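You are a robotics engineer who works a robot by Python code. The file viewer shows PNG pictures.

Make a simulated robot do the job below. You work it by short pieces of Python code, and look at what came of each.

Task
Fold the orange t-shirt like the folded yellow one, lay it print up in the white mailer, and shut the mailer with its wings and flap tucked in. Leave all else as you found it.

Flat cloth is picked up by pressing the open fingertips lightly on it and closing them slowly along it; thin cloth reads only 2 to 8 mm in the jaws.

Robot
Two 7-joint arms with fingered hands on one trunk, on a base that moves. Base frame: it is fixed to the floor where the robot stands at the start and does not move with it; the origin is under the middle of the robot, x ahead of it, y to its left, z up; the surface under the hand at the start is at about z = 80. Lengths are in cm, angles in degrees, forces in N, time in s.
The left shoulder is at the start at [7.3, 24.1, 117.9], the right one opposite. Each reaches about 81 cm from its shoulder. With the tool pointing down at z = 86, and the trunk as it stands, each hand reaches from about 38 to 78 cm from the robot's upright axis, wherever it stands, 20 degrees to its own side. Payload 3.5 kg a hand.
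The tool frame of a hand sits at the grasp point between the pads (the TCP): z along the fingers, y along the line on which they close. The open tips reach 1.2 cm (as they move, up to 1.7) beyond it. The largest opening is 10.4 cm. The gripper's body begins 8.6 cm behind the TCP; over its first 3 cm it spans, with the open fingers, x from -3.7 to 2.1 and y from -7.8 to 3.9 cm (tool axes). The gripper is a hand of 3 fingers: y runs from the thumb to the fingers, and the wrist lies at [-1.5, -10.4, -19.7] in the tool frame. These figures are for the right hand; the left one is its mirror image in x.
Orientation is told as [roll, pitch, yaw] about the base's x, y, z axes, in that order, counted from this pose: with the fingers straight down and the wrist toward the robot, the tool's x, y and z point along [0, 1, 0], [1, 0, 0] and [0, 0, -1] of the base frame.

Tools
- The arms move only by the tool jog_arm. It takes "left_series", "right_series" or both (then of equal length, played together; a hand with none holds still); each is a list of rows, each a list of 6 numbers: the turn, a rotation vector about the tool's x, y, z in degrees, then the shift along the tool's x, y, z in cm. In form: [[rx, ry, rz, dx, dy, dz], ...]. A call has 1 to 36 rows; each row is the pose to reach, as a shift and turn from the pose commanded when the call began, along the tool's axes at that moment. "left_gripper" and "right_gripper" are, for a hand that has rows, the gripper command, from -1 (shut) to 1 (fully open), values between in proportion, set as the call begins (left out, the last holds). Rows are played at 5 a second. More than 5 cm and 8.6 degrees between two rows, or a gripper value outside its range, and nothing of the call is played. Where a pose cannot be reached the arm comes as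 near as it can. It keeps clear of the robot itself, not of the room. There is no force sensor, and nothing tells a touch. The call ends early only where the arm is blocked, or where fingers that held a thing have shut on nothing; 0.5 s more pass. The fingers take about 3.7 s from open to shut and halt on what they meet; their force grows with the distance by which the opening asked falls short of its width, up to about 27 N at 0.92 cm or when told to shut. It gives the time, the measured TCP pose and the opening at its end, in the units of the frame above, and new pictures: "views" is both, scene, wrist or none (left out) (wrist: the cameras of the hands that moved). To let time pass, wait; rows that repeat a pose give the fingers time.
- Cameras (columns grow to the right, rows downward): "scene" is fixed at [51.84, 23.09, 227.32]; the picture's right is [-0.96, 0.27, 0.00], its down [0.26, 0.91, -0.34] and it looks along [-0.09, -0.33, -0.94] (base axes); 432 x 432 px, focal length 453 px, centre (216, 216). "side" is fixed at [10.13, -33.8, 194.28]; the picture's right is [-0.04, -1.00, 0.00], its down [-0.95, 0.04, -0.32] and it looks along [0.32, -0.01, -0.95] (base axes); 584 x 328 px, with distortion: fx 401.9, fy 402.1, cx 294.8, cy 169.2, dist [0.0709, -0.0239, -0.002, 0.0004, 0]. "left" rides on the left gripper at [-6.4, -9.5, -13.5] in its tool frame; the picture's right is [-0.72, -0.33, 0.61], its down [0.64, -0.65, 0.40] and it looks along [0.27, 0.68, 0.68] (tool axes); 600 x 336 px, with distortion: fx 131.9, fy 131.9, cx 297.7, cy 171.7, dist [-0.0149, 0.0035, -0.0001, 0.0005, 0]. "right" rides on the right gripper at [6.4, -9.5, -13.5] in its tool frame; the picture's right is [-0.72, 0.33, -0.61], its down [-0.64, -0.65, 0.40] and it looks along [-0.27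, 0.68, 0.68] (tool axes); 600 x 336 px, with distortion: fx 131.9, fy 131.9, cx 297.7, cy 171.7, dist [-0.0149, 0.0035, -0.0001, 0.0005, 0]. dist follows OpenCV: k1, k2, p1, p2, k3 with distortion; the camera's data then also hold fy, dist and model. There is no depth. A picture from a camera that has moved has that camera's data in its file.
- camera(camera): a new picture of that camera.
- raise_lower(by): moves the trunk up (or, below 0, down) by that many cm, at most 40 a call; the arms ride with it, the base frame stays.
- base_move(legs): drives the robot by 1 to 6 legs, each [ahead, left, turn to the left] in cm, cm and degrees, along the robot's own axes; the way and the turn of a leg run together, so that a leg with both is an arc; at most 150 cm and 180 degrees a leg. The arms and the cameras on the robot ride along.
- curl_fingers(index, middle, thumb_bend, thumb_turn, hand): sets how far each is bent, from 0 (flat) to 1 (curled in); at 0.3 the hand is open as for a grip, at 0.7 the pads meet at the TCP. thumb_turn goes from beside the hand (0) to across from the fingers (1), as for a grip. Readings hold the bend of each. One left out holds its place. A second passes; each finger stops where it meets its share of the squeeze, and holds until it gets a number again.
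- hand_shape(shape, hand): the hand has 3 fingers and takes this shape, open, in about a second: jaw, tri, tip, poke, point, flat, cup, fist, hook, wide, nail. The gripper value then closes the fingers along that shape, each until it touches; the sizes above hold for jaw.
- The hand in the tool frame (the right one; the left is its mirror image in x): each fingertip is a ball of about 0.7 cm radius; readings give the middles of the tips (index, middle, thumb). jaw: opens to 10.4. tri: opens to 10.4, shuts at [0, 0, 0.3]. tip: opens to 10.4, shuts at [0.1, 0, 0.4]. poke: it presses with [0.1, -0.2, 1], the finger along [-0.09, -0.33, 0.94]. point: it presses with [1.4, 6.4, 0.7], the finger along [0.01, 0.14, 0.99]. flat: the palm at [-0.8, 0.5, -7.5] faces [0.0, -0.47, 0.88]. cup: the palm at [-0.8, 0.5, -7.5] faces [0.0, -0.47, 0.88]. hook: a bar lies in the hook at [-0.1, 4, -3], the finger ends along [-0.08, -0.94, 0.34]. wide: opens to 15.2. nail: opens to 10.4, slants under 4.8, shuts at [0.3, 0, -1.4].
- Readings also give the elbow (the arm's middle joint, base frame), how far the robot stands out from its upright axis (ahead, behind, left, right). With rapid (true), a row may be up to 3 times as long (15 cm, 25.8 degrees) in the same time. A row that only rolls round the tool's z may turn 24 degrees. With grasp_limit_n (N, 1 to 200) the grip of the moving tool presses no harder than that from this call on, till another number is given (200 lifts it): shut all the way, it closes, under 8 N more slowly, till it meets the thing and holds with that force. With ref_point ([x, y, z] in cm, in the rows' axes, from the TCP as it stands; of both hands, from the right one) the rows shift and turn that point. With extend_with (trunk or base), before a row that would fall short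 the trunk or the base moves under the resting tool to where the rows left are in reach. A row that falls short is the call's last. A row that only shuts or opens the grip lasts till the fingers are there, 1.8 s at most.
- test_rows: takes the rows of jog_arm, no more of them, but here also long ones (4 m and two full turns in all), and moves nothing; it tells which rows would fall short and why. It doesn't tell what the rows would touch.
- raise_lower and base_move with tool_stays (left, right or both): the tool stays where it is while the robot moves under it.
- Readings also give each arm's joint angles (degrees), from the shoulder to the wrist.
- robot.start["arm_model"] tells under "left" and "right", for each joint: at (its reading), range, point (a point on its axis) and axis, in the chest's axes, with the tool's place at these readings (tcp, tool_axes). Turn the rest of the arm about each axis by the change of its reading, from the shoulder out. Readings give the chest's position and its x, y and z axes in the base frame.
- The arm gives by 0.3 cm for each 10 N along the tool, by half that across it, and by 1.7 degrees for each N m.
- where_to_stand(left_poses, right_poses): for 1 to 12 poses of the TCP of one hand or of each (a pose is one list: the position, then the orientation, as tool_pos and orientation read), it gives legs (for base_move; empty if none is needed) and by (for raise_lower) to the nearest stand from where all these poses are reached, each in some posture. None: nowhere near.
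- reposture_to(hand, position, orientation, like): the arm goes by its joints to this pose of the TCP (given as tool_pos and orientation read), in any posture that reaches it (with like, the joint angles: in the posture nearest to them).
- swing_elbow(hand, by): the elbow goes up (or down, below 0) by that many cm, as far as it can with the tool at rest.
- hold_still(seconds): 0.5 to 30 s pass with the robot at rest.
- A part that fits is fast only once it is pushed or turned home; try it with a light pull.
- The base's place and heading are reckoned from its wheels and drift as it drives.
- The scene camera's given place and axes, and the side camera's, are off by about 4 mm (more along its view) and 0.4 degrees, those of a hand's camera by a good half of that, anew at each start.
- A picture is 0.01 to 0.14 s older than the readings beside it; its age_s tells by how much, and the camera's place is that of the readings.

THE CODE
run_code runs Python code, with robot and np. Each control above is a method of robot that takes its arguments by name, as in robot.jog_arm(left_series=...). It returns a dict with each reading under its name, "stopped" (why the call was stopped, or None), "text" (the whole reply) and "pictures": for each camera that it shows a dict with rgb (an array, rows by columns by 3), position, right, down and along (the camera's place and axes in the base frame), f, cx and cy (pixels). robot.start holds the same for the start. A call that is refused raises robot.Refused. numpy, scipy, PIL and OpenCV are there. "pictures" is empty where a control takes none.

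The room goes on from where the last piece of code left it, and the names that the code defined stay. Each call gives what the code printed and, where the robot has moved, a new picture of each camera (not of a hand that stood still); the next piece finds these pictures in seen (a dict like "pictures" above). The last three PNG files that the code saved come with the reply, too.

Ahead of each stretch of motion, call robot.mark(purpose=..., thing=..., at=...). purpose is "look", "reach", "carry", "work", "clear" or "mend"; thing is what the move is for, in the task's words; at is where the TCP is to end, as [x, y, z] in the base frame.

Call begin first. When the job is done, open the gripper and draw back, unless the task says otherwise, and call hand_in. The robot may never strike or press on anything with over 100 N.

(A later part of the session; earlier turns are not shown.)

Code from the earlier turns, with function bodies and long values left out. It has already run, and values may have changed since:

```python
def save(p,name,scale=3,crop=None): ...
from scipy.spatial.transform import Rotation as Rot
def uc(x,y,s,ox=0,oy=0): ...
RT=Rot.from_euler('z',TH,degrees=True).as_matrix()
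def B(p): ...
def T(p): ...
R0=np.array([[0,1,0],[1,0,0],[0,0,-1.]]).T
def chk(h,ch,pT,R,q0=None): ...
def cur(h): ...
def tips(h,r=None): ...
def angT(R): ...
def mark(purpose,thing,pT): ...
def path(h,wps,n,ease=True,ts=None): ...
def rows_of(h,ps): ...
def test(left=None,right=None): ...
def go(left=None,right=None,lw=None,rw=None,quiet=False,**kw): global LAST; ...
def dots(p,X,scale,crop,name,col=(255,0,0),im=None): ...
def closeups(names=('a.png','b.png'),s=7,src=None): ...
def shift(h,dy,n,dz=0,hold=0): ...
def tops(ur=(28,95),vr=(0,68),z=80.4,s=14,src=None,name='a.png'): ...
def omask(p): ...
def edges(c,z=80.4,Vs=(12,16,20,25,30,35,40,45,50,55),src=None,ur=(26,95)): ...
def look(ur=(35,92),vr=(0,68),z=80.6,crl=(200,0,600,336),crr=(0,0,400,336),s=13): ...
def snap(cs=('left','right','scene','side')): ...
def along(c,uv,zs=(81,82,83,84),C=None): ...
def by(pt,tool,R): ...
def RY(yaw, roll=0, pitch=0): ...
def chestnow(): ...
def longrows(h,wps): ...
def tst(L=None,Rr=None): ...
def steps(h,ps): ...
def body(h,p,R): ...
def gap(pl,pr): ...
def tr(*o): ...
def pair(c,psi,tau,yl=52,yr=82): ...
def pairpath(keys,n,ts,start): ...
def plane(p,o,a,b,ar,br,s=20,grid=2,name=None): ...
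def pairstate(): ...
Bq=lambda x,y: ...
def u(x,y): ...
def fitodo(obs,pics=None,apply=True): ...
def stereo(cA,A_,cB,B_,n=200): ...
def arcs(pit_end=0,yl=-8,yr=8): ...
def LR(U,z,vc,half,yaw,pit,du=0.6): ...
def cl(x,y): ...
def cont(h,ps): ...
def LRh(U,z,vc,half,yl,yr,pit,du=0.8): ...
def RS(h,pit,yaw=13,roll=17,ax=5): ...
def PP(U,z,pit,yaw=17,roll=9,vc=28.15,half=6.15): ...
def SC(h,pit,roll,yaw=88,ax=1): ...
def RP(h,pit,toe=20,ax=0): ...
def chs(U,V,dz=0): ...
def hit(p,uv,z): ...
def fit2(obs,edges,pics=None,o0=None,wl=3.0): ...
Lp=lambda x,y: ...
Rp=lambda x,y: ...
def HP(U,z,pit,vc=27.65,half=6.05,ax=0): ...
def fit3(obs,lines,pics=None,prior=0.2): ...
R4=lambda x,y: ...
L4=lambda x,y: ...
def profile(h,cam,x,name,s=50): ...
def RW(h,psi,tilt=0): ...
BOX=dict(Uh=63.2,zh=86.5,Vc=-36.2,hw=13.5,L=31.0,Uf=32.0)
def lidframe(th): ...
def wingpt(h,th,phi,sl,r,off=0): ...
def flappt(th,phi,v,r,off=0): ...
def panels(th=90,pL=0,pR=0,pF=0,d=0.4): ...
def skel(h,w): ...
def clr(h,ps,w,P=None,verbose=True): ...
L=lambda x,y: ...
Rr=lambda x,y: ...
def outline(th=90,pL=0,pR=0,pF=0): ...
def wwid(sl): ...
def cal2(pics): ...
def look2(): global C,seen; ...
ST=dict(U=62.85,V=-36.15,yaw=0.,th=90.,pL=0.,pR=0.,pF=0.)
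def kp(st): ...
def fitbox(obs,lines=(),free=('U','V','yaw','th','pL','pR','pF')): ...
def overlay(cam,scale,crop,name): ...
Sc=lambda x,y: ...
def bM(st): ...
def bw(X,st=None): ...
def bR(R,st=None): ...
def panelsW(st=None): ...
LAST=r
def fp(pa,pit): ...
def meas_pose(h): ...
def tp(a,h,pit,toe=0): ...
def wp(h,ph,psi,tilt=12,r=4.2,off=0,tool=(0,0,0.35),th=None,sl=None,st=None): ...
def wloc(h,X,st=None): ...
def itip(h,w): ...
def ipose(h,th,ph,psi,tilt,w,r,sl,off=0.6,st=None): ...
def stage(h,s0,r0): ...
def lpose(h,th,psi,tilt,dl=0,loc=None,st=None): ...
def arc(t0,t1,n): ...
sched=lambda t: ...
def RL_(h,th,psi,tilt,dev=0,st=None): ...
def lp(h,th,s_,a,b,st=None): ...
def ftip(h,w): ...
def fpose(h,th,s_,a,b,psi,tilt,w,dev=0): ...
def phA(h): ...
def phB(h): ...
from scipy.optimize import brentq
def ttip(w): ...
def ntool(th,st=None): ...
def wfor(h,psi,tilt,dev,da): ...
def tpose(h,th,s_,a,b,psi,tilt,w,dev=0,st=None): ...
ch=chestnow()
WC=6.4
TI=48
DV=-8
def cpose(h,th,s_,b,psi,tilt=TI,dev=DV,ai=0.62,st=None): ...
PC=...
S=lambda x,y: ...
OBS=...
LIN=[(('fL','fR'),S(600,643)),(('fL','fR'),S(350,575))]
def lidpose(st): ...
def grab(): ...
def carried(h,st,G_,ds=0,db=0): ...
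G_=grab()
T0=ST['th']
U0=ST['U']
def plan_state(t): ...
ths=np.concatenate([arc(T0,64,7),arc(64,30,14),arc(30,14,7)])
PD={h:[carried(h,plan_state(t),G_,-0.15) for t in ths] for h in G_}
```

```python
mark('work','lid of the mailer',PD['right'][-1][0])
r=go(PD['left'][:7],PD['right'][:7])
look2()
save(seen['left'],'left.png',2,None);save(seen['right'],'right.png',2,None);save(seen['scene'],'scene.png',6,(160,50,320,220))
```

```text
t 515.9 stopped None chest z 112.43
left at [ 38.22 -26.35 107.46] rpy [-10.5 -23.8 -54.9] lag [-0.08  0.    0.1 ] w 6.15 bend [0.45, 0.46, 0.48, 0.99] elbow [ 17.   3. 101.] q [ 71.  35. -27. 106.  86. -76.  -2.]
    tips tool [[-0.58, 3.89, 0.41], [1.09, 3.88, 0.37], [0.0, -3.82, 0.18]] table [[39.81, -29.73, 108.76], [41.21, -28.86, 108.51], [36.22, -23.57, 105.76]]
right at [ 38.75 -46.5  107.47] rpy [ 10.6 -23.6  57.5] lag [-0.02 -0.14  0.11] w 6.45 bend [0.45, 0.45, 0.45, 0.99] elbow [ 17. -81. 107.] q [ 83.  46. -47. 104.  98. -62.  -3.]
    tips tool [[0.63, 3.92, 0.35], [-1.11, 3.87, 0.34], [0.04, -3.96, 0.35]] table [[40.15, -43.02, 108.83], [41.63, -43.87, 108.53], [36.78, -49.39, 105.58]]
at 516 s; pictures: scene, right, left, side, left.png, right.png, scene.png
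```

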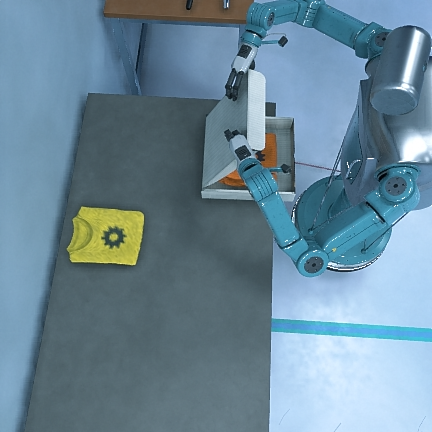

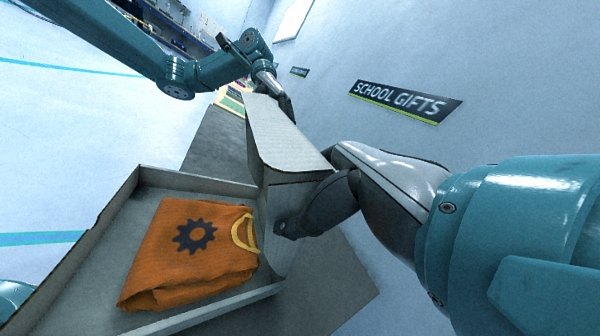

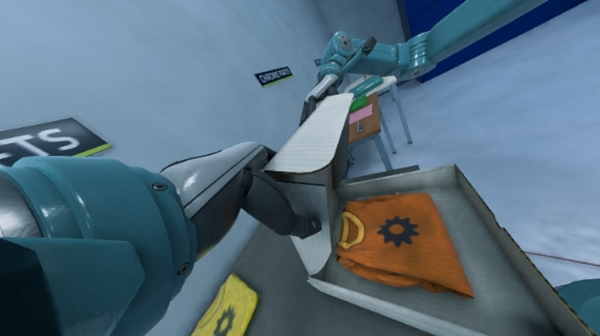

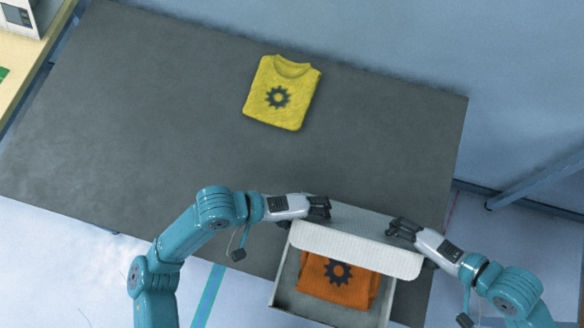

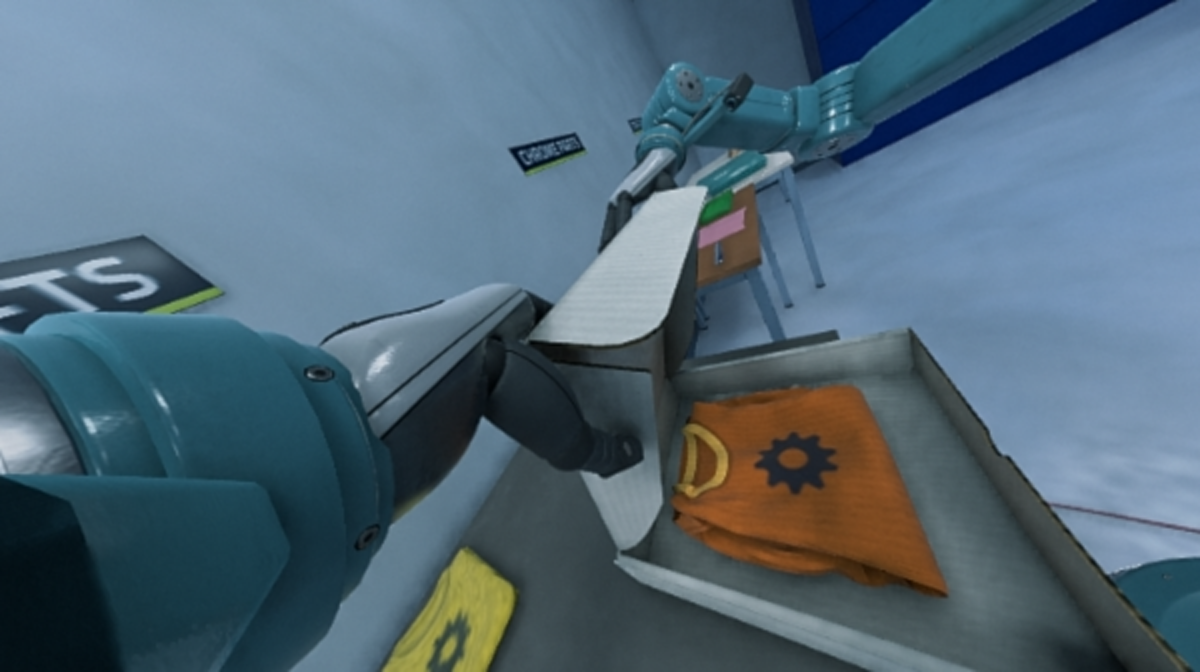

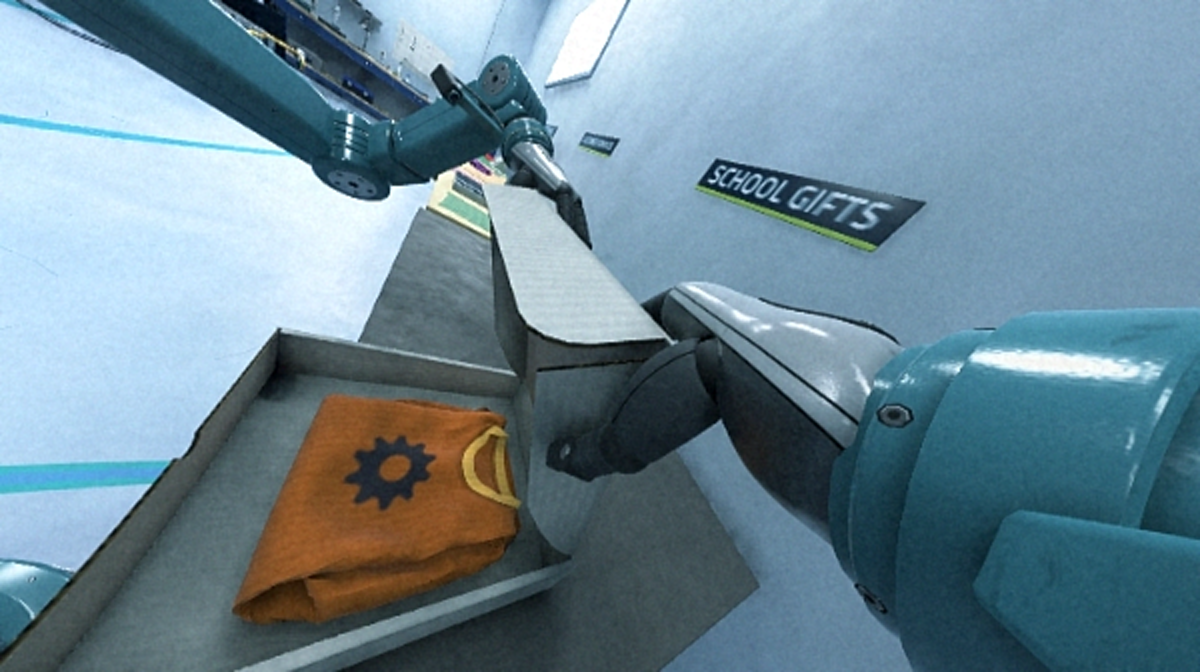

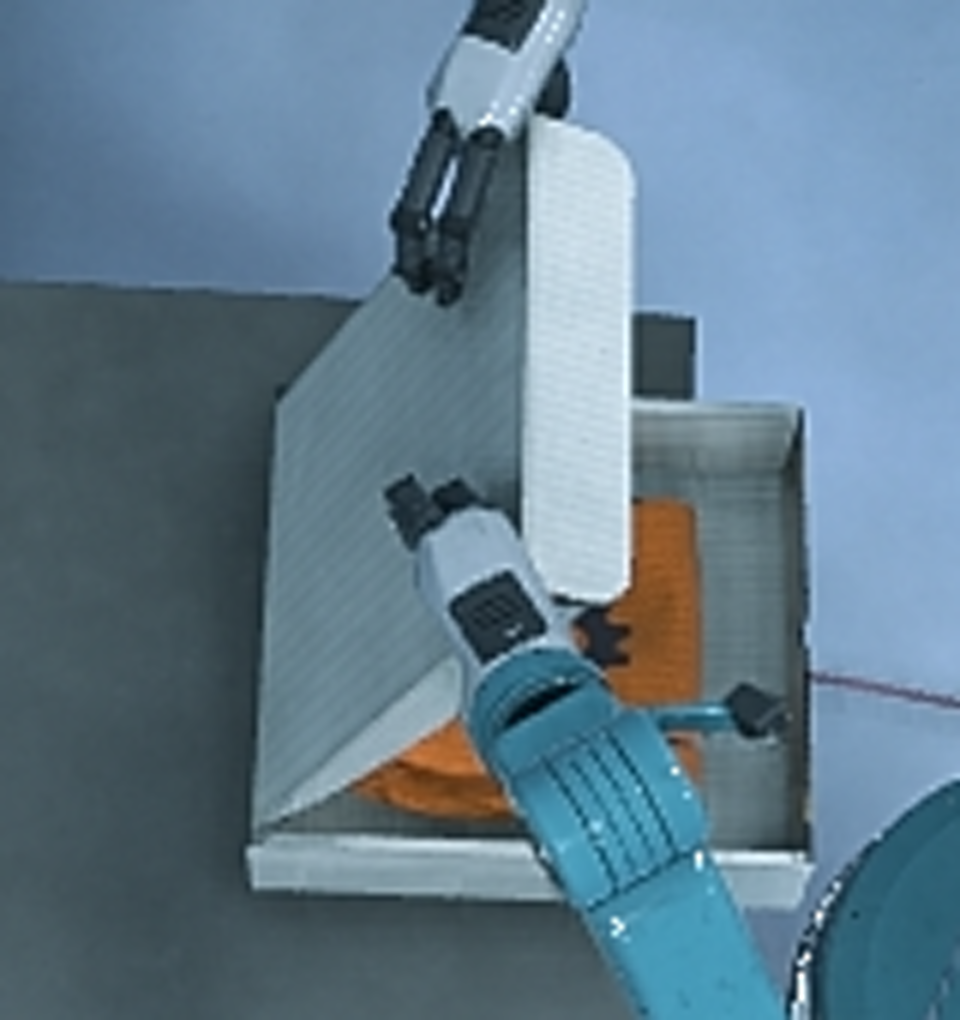

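```python
dbf=lambda t:np.interp(t,[30,60],[0.35,0])
PD={h:[carried(h,plan_state(t),G_,-0.15,dbf(t)) for t in ths] for h in G_}
r=go(PD['left'][7:21],PD['right'][7:21])
look2()
save(seen['left'],'left.png',2,None);save(seen['right'],'right.png',2,None);save(seen['scene'],'scene.png',6,(150,50,310,220))
```

```text
t 519.2 stopped None chest z 112.43
left at [ 37.63 -25.92  97.39] rpy [ 25.7 -38.4 -75. ] lag [-0.1   0.04  0.05] w 6.45 bend [0.45, 0.46, 0.45, 0.99] elbow [ 6.  6. 92.] q [ 38.  42. -22. 123.  73. -43. -34.]
    tips tool [[-0.58, 3.89, 0.41], [1.09, 3.88, 0.37], [0.02, -4.05, 0.22]] table [[38.18, -29.32, 99.32], [39.49, -28.47, 99.91], [36.94, -22.94, 94.73]]
right at [ 37.88 -46.74  97.39] rpy [-25.7 -38.4  76.3] lag [-0.07 -0.07  0.03] w 6.45 bend [0.45, 0.45, 0.45, 0.99] elbow [  9. -85. 100.] q [ 54.  57. -47. 124.  69. -24. -19.]
    tips tool [[0.63, 3.92, 0.35], [-1.11, 3.87, 0.34], [-0.02, -4.07, 0.34]] table [[38.29, -43.3, 99.36], [39.69, -44.17, 99.93], [37.33, -49.7, 94.63]]
at 519 s; pictures: scene, right, left, side, left.png, right.png, scene.png
```

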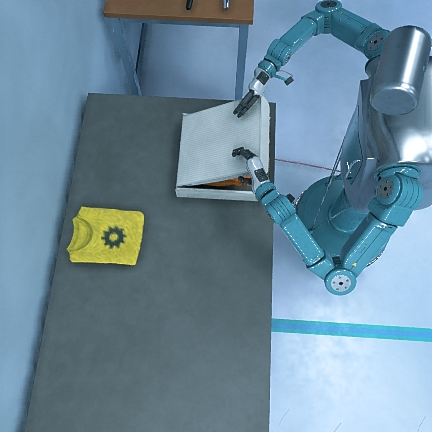

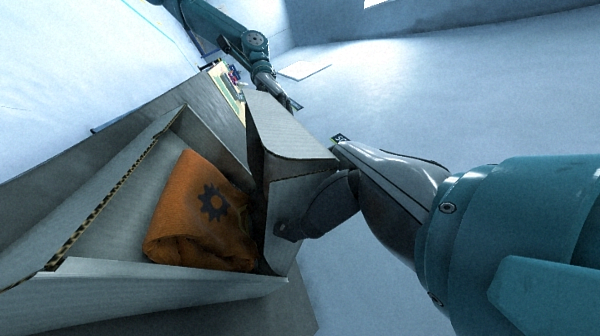

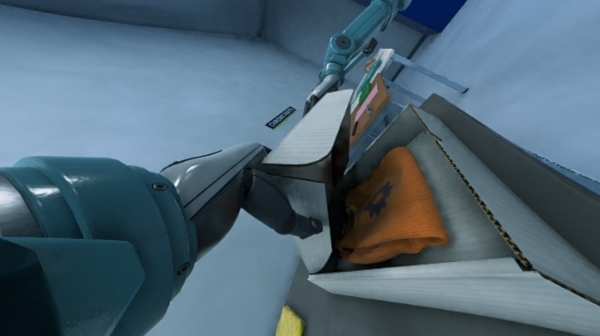

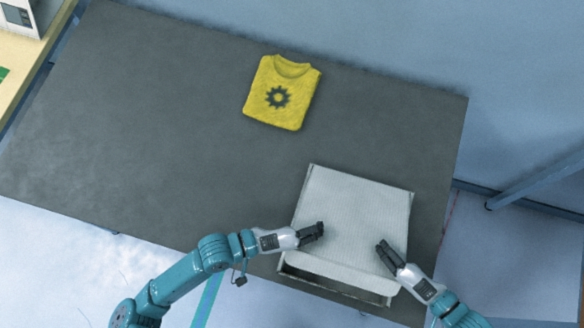

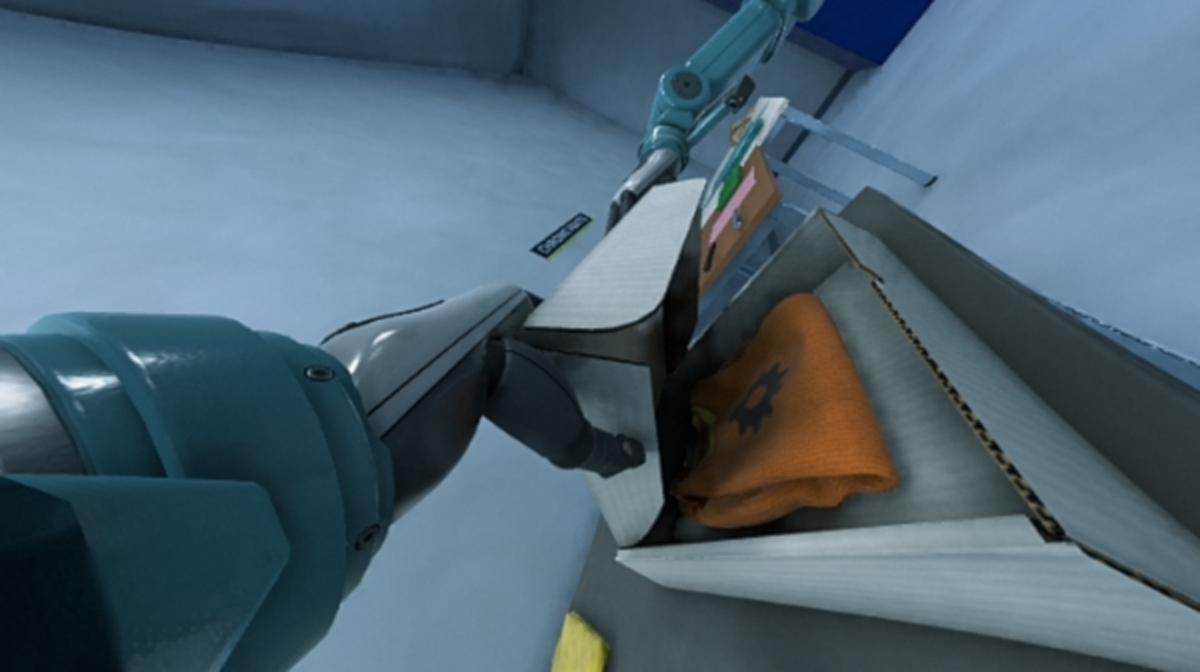

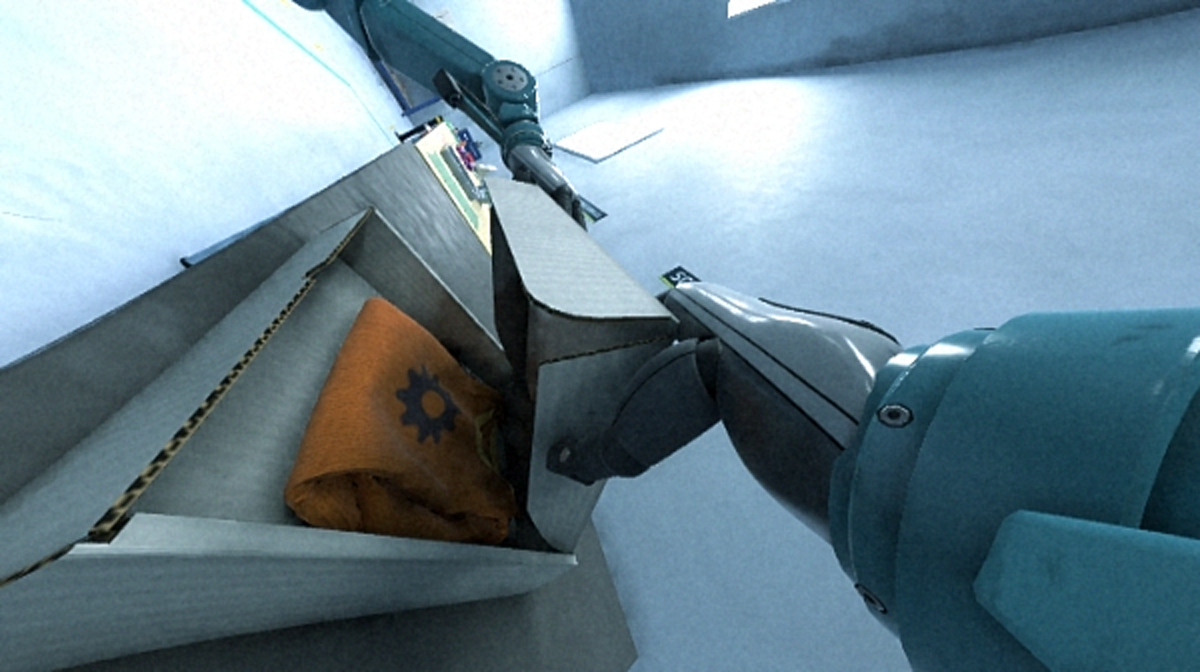

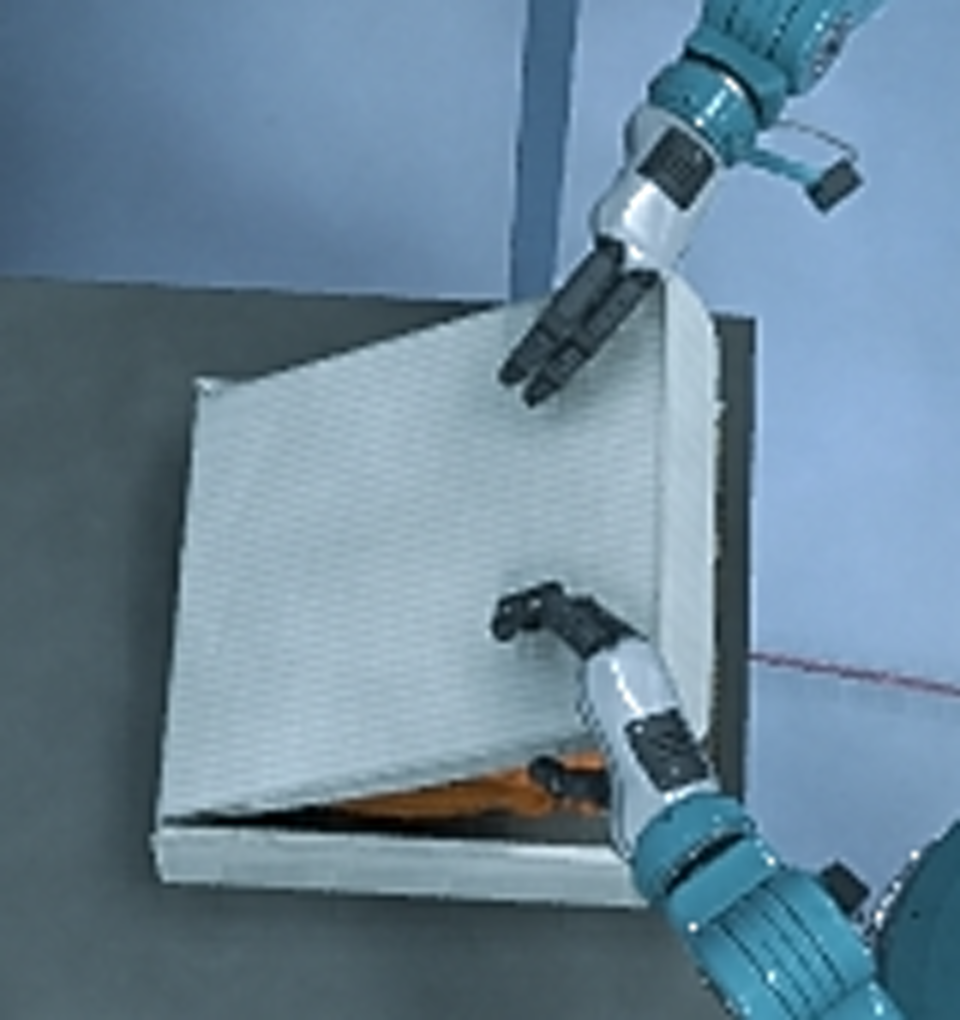

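```python
Sc=lambda x,y:('scene',uc(x,y,6,150,50))
ST.update(plan_state(30));ST.update(pL=103,pR=103,pF=92)
print('bfl',tr(L(1062,542),Rr(371,208)),'bfr',tr(L(820,208),Rr(88,542)),'notchL',tr(L(872,281),Rr(307,276)))
print('nL',tr(L(522,329),Rr(534,183)),'nR',tr(L(655,186),Rr(677,318)))
OBS=[('bfl',L(1066,541)),('bfr',L(820,208)),('bfl',Rr(371,208)),('bfr',Rr(84,541)),('hL',L(618,552)),('hR',Rr(575,556)),('hR',Sc(200,383)),('hL',Sc(160,828)),
 ('wL',L(649,366)),('wR',Rr(538,364)),('nL',L(522,329)),('nR',Rr(677,318))]
LIN=[(('fL','fR'),L(682,247)),(('fL','fR'),Rr(510,247)),(('nL','nR'),Sc(660,500))]
fitbox(OBS,LIN,free=('U','V','yaw','th','pL','pR','pF'))
for h in('left','right'): print(h,[wloc(h,x).round(2) for x in tips(h,LAST)])
print({k:v.round(2) for k,v in kp(ST).items()})
overlay('left',2,(0,0,600,336),'left.png');overlay('right',2,(0,0,600,336),'right.png')
```

```text
bfl (array([ 27.08, -21.75,  86.38]), [0.1, 0.1]) bfr (array([ 27.2 , -51.12,  86.38]), [0.01, 0.01]) notchL (array([ 27.21, -36.54,  85.75]), [0.21, 0.21])
nL (array([ 31.39, -22.8 , 102.34]), [0.06, 0.06]) nR (array([ 31.79, -49.88, 102.6 ]), [0.12, 0.12])
{'U': 58.68, 'V': -36.4, 'yaw': 0.22, 'th': 31.27, 'pL': 108.05, 'pR': 107.89, 'pF': 91.0, 'dz': 0.0, 'pitch': 0.0, 'roll': 0.0} res [ 0.6  2.6 -1.  -0.5  1.5  0.2 -0.   6.8 -1.   0.2  1.   1.7  0.3 -0.7 -0.3 -0.8  1.2 -0.1 -0.3 -0.  -2.7  3.9  0.3  7.3  0.3 -0.3  0.9]
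left [array([24.18, -0.37, -6.44]), array([23.36, -1.56, -5.6 ]), array([22.83,  4.18, -0.05])]
right [array([24.16, -0.44, -6.78]), array([23.26, -1.65, -5.9 ]), array([22.54,  4.12, -0.38])]
{'bfl': array([ 27.13, -21.62,  86.5 ]), 'bfr': array([ 27.24, -51.42,  86.5 ]), 'hL': array([ 58.38, -21.85,  86.7 ]), 'hR': array([ 58.49, -50.95,  86.7 ]), 'wL': array([ 31.62, -24.66,  96.57]), 'wR': array([ 31.7 , -48.37,  96.57]), 'nL': array([ 32.18, -22.85, 102.51]), 'nR': array([ 32.28, -50.15, 102.51]), 'fL': array([ 29.36, -25.01,  97.68]), 'fR': array([ 29.45, -48.01,  97.68]), 'wL2': array([ 44.74, -24.61,  88.61]), 'wR2': array([ 44.82, -48.32,  88.6 ])}
at 519 s; pictures: left.png, right.png
```

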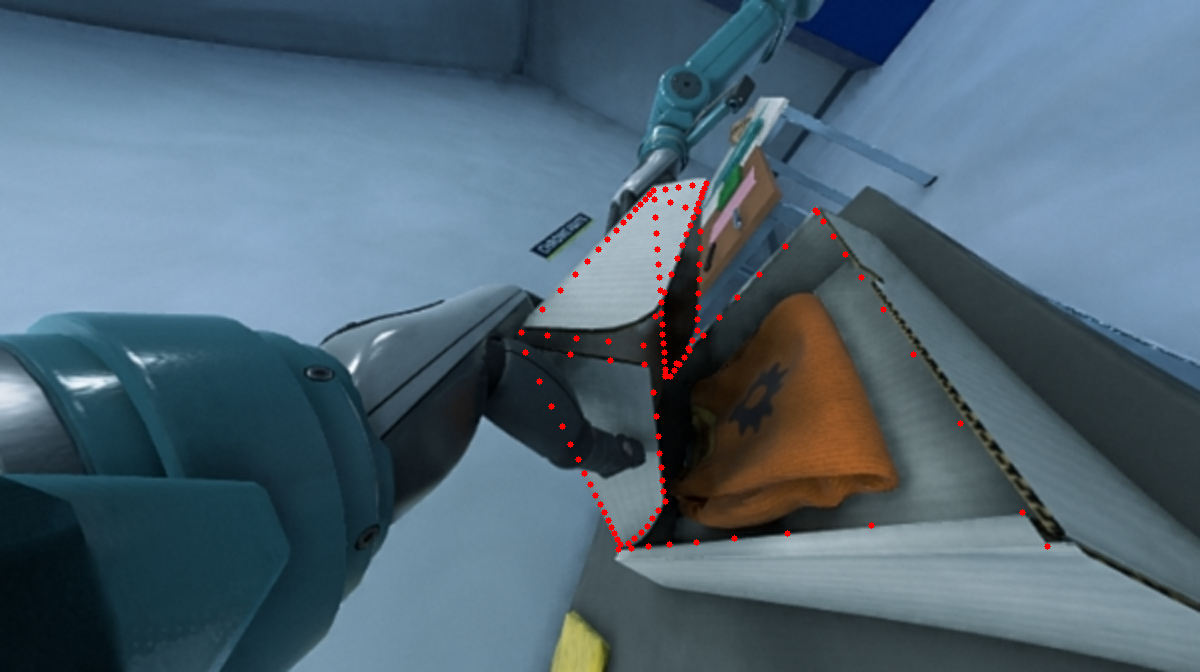

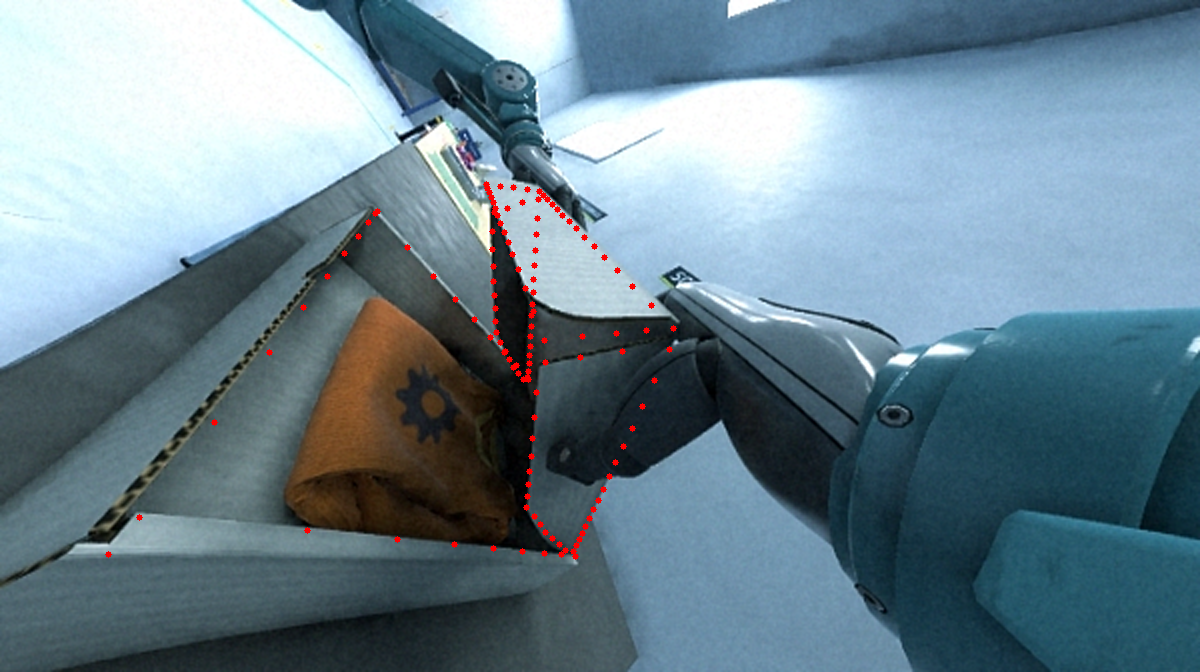

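```python
BOX.update(Uf=31.45,L=31.15)
G_=grab();T0=ST['th'];U0=ST['U'];V0=ST['V']
def plan_state(t): return dict(ST,th=t,U=np.interp(t,[15,T0],[61.7,U0]),V=np.interp(t,[15,T0],[-36.25,V0]))
ths=arc(T0,14.5,9)
PD={h:[carried(h,plan_state(t),G_,0,np.interp(t,[14.5,T0],[0.25,0])) for t in ths] for h in G_}
for h in PD:
    P_=panelsW(plan_state(14.5));clr(h,PD[h][-1:],WC,{'walls':P_['walls']});p,R=PD[h][-1];print('cam',p+T(R@np.array([6.4 if h=='right' else -6.4,-9.5,-13.5])),'wrist',p+T(R@np.array([-1.5 if h=='right' else 1.5,-10.4,-19.7])))
if test(PD['left'],PD['right']):
    r=go(PD['left'],PD['right'])
    look2();ST.update(plan_state(14.5))
    overlay('left',2,(0,0,600,336),'left.png');overlay('right',2,(0,0,600,336),'right.png');save(seen['scene'],'scene.png',6,(150,50,310,220))
```

```text
left ['0.8 th/walls']
cam [ 24.05 -15.72  88.02] wrist [24.71 -8.5  95.02]
right ['1.0 th/walls']
cam [ 24.47 -56.94  88.14] wrist [ 25.29 -64.1   95.19]
['every row is in reach']
t 521.6 stopped None chest z 112.43
left at [ 38.4  -25.56  90.94] rpy [ 47.4 -40.8 -88.8] lag [-0.09  0.01  0.09] w 6.33 bend [0.46, 0.46, 0.46, 1.0] elbow [ 1.  5. 89.] q [ 24.  40. -24. 117.  91. -25. -79.]
    tips tool [[-0.58, 3.89, 0.41], [1.09, 3.88, 0.37], [0.01, -3.92, 0.26]] table [[38.38, -28.96, 92.95], [39.47, -28.11, 93.89], [38.54, -22.7, 88.25]]
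right at [ 38.66 -46.94  90.93] rpy [-47.2 -40.3  89.8] lag [-0.04 -0.16  0.03] w 6.33 bend [0.45, 0.48, 0.45, 0.99] elbow [  7. -85.  98.] q [ 46.  58. -58. 118.  60.   1. -36.]
    tips tool [[0.63, 3.92, 0.35], [-1.07, 3.55, 0.41], [-0.02, -4.07, 0.34]] table [[38.5, -43.49, 92.93], [39.7, -44.56, 93.61], [38.92, -49.9, 88.13]]
at 522 s; pictures: scene, right, left, side, left.png, right.png, scene.png
```

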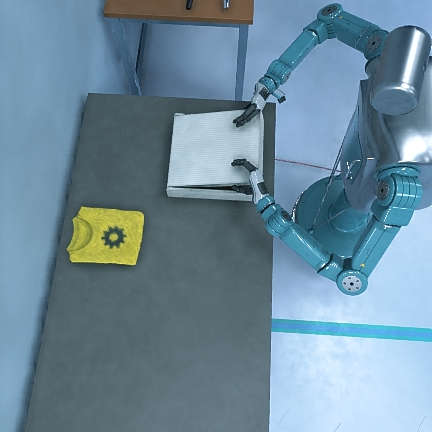

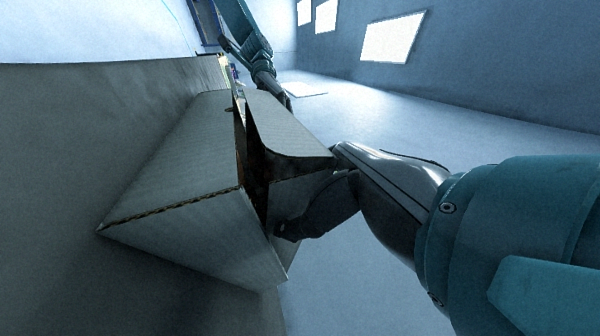

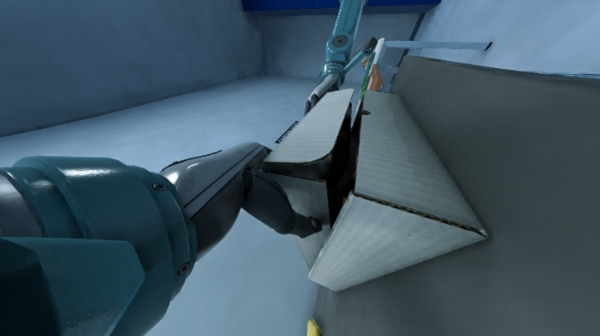

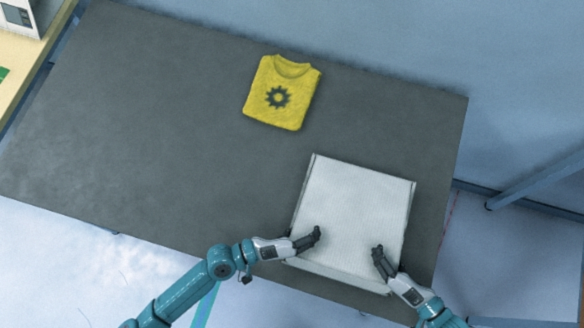

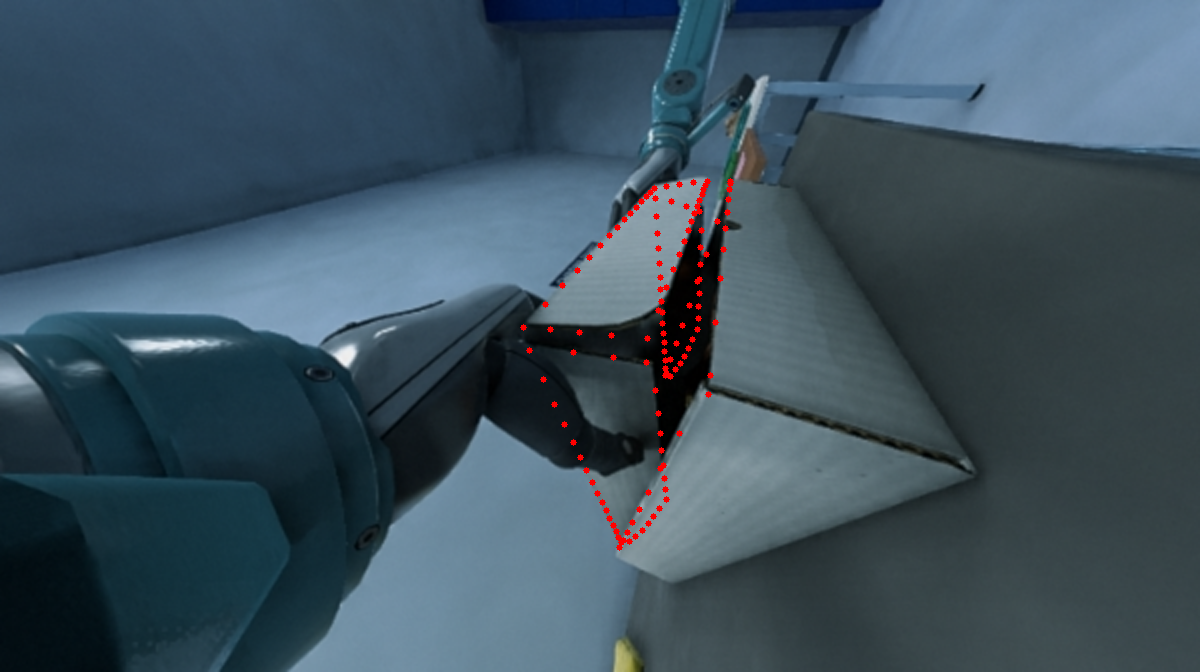

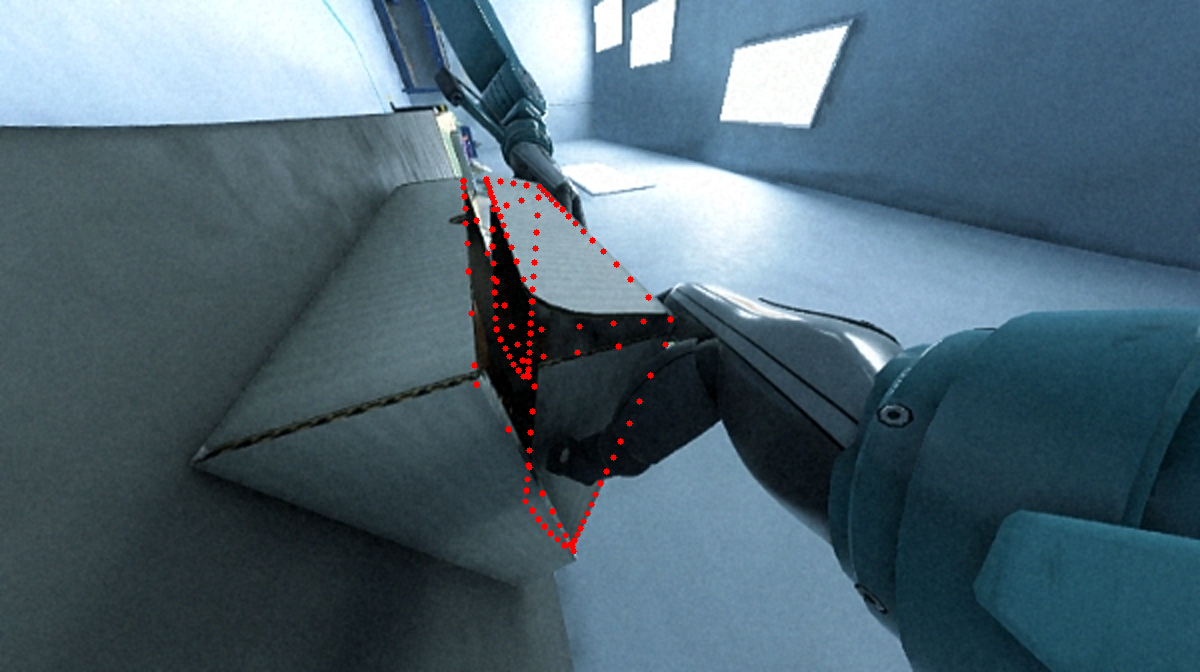

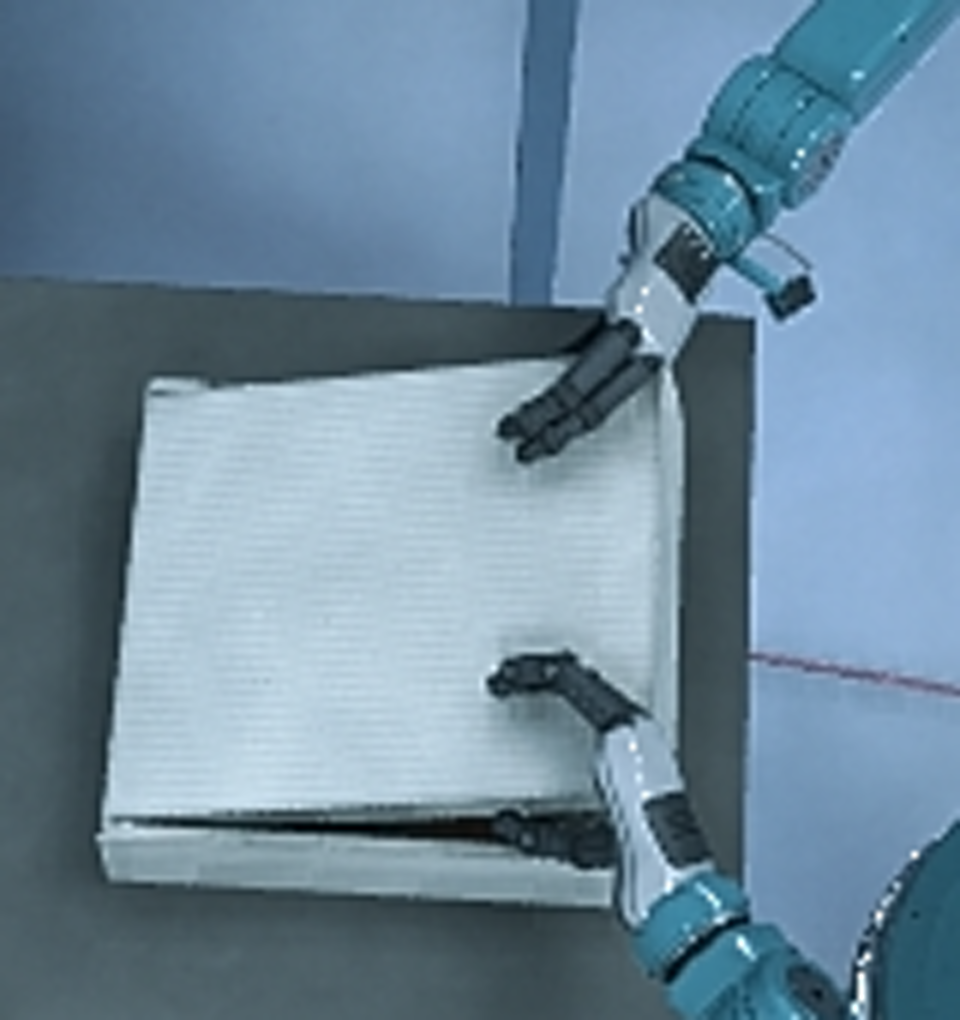

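```python
OBS=[('bfl',L(712,388)),('bfr',Rr(480,372)),('bfr',L(733,179)),('bfl',Rr(461,179)),('hL',L(618,552)),('hR',Rr(575,556)),('hR',Sc(148,382)),('hL',Sc(101,827)),
 ('nL',L(524,324)),('nR',Rr(671,314)),('nR',L(655,184)),('nL',Rr(534,182))]
LIN=[(('fL','fR'),L(680,247)),(('fL','fR'),Rr(509,247))]
fitbox(OBS,LIN,free=('U','V','yaw','th','pF'))
for h in('left','right'): print(h,[wloc(h,x).round(2) for x in tips(h,LAST)])
print('flap tip L',tr(L(655,312),Rr(489,181)),'corner',tr(L(712,388),Rr(461,179)),tr(L(733,179),Rr(480,372)))
TH=ST['th'];ST.update(pL=86,pR=86)
aL=wloc('left',cur('left')[0]+T(cur('left')[1]@itip('left',WC)));aR=wloc('right',cur('right')[0]+T(cur('right')[1]@itip('right',WC)));print(aL,aR)
from scipy.spatial.transform import Slerp
R1=cur('right')[1];R2=bR(RP('right',-15,3));sl=Slerp([0,1],Rot.from_matrix([R1,R2]));Ri=lambda u:sl(u).as_matrix()
tl=lambda s_,a,b,u:by(lp('right',TH,s_,a,b),ttip(WC),Ri(u))
da=T(R2@(ftip('right',WC)-ttip(WC)))@ntool(TH);print('da',da)
eR=tl(32.7,0.75-da,-12.1,1)
pr=path('right',[tl(22.9,-3.5,1.7,0.02),tl(27.5,-1.6,3.0,0.33),tl(33,-1.0,-1,0.66),tl(33.5,-2.0,-8,0.93),eR],20,ts=np.array([4,9,13,17,20.]),ease=False)
RLh=RL_('left',TH,-68,TI,DV)
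il=lambda b,R,th=None,a=None:by(lp('left',TH if th is None else th,aL[0],-aL[1] if a is None else a,b),itip('left',WC),R)
pl=path('left',[il(aL[2]+1.3,RL_('left',TH,-54,TI,DV)),il(-4.3,RLh)],9,ts=np.array([4,9.]),ease=False);pl+=[pl[-1]]*11
print(steps('left',pl),steps('right',pr),gap(pl,pr).min());P_=panelsW();clr('right',pr,WC,P_);P_.pop('lid');clr('left',pl[:9],WC,P_);test(pl,pr)
```

```text
{'U': 61.56, 'V': -36.19, 'yaw': 0.19, 'th': 14.03, 'pL': 108.05, 'pR': 107.89, 'pF': 84.73, 'dz': 0.0, 'pitch': 0.0, 'roll': 0.0} res [ 0.1 -0.5 -5.   0.1 -0.8 -1.3  0.2 -2.  -0.8 -0.7  0.4 -1.4  0.9 -0.5  1.  -0.5 -0.9  3.3 -0.8  3.1  0.8  0.6  0.9  0.9 -0.8  0.7]
left [array([24.04, -0.69, -6.3 ]), array([23.21, -1.87, -5.45]), array([22.73,  3.82, -0.03])]
right [array([23.96, -0.69, -6.37]), array([22.97, -1.64, -5.3 ]), array([22.42,  3.87,  0.04])]
flap tip L (array([ 30.11, -24.67,  88.95]), [0.09, 0.09]) corner (array([ 30.13, -21.65,  86.38]), [0.03, 0.03]) (array([ 30.15, -50.98,  86.48]), [0.21, 0.21])
[23.96 -0.6  -6.32] [23.86 -0.67 -6.5 ]
da 3.7662443084585013
(np.float64(0.43), np.float64(3.58)) (np.float64(1.72), np.float64(6.96)) 9.2
right ['-0.6 th/wr', '-0.3 th/wr', '0.1 in/lid', '0.3 in/lid', '0.6 in/lid', '1.2 in/lid', '1.9 th/wr', '2.1 th/wr', '2.0 th/wr', '1.6 th/wr', '0.9 th/wr', '0.3 th/flap', '0.9 th/flap', '1.2 th/flap', '1.3 th/flap', '1.4 th/flap', '1.3 th/flap', '0.8 mi/lid', '0.3 mi/lid', '-0.1 mi/lid']
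left ['-0.6 th/wl', '-0.2 th/wl', '0.2 th/wl', '0.6 th/wl', '0.9 th/wl', '1.3 th/wl', '1.6 th/wl', '1.9 th/wl', '2.2 th/wl']
['right hand would fall short: row 11, 12, 13, 14, 15, 16, 17 (row 11: joint 4 at its end (1 is at the shoulder); short by 0.7 cm and 3.0 degrees; another posture of the arm reaches the last pose; with extend_with the robot looks for a place from which the rows are in reach)']
at 522 s; pictures: scene, side
```

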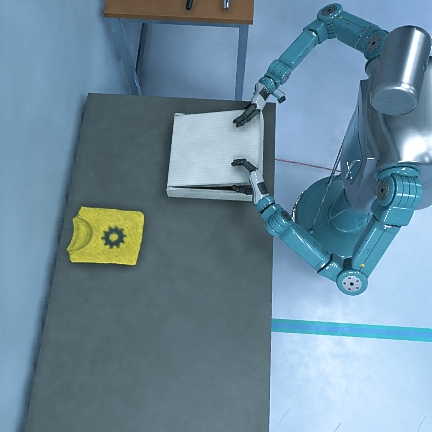

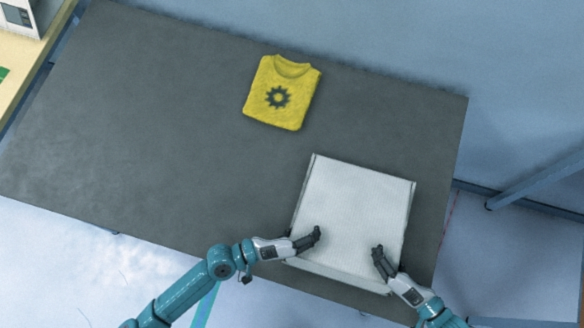

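```python
def RZ(yaw,pit,roll): return RT@Rot.from_euler('xyz',[roll,pit,yaw],degrees=True).as_matrix()@R0
print(angT(RZ(70,-12,-28)).round(1))
tq=lambda s_,a,b,R:by(lp('right',TH,s_,a,b),ttip(WC),R)
eR=tq(32.9,0.85-da,-12.1,R2)
pr=path('right',[tq(22.7,-3.4,1.7,RZ(89,-37,-46)),tq(22.8,0.6,1.5,RZ(70,-13,-30)),tq(27,2.2,-6,RZ(35,2,-11)),tq(32.6,0.6,-11.2,RZ(7,-3,0)),eR],23,ts=np.array([4,9,14.5,19.5,23.]),ease=False)
pl=pl[:9]+[pl[8]]*14
print(steps('right',pr),gap(pl,pr).min());P_=panelsW();clr('right',pr,WC,P_)
if test(pl,pr):
    mark('reach','front flap of the mailer',eR[0])
    r=go(pl,pr)
    look2()
    for h in('left','right'): print(h,[wloc(h,x).round(2) for x in tips(h,LAST)])
    overlay('left',2,(0,0,600,336),'left.png');overlay('right',2,(0,0,600,336),'right.png');save(seen['scene'],'scene.png',6,(150,50,310,220))
```

```text
[-28. -12.  70.]
(np.float64(1.49), np.float64(8.8)) 9.2
right ['-0.5 th/wr', '-0.2 in/lid', '-0.1 in/lid', '-0.1 in/lid', '0.1 in/lid', '0.5 in/lid', '0.9 th/wr', '0.9 th/wr', '0.8 th/wr', '0.5 th/wr', '0.7 th/lid', '1.1 th/lid', '1.4 th/lid', '1.5 th/lid', '1.3 th/lid', '1.0 th/lid', '0.6 th/lid', '0.2 th/flap', '0.5 th/flap', '0.9 th/flap', '1.1 th/flap', '0.7 mi/lid', '-0.0 mi/lid']
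['every row is in reach']
Traceback (most recent call last):
  File "code239", line 10, in <module>
    r=go(pl,pr)
  File "code16", line 25, in go
    r=robot.jog_arm(**kw);LAST=r
Refused: row 12 steps farther than a row can; nothing moved
at 522 s; pictures: scene, side
```

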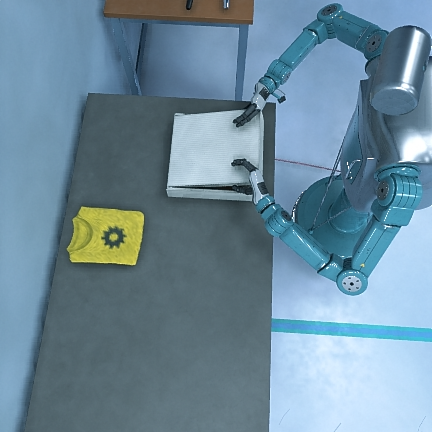

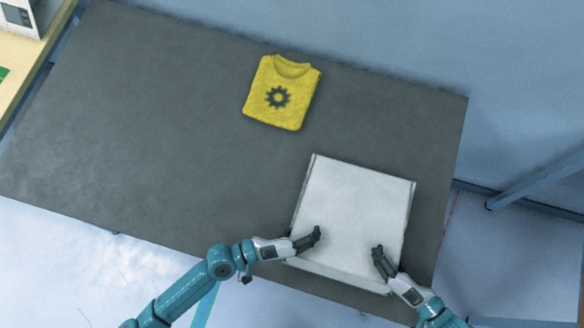

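```python
pr=path('right',[tq(22.7,-3.2,1.7,RZ(89,-37,-46)),tq(22.8,1.0,1.5,RZ(70,-13,-30)),tq(27,2.6,-6,RZ(35,2,-11)),tq(33.0,1.1,-11.2,RZ(7,-3,0)),eR],25,ts=np.array([4,9.5,16,21.5,25.]),ease=False)
pl=pl[:9]+[pl[8]]*16
print(steps('right',pr));clr('right',pr,WC,P_)
if test(pl,pr) and steps('right',pr)[1]<8.5:
    r=go(pl,pr)
    look2()
    for h in('left','right'): print(h,[wloc(h,x).round(2) for x in tips(h,LAST)])
    overlay('left',2,(0,0,600,336),'left.png');overlay('right',2,(0,0,600,336),'right.png');save(seen['scene'],'scene.png',6,(150,50,310,220))
```

```text
(np.float64(1.45), np.float64(7.38))
right ['-0.5 th/wr', '-0.1 in/lid', '0.0 in/lid', '0.1 in/lid', '0.4 in/lid', '0.8 in/lid', '0.9 th/wr', '0.9 th/wr', '0.9 th/wr', '0.9 th/wr', '0.9 th/wr', '1.1 th/lid', '1.4 th/lid', '1.7 th/lid', '1.8 th/lid', '1.8 th/lid', '1.6 th/lid', '1.3 th/lid', '1.0 th/lid', '0.8 th/flap', '1.1 th/flap', '1.4 th/flap', '1.3 th/flap', '0.9 mi/lid', '-0.0 mi/lid']
['every row is in reach']
t 527.0 stopped None chest z 112.42
left at [ 38.37 -23.14  92.11] rpy [ 41.4 -22.1 -87.2] lag [-0.07 -0.05  0.07] w 6.39 bend [0.45, 0.46, 0.45, 1.0] elbow [ 5.  8. 94.] q [ 37.  48. -28. 121.  72. -42. -54.]
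    tips tool [[-0.58, 3.89, 0.41], [1.09, 3.88, 0.37], [0.0, -3.99, 0.31]] table [[38.4, -27.01, 92.93], [39.6, -26.51, 93.98], [38.4, -19.52, 90.39]]
right at [ 32.73 -37.91  92.97] rpy [  3.1 -15.1   0. ] lag [ 0.02 -0.11  0.01] w 6.3 bend [0.46, 0.46, 0.46, 0.99] elbow [ 23. -67. 102.] q [  82.   18.  -79.  127.   23. -110.   90.]
    tips tool [[0.63, 3.92, 0.35], [-1.06, 3.86, 0.36], [-0.03, -4.04, 0.23]] table [[36.6, -37.26, 93.69], [36.57, -38.94, 93.57], [28.89, -37.93, 91.69]]
left [array([24.02, -0.68, -4.34]), array([23.1 , -1.99, -3.85]), array([23.38,  1.78,  3.14])]
right [array([ 25.97,  -0.97, -12.61]), array([ 25.98,  -0.85, -10.92]), array([ 32.97,   2.83, -11.97])]
at 527 s; pictures: scene, right, left, side, left.png, right.png, scene.png
```

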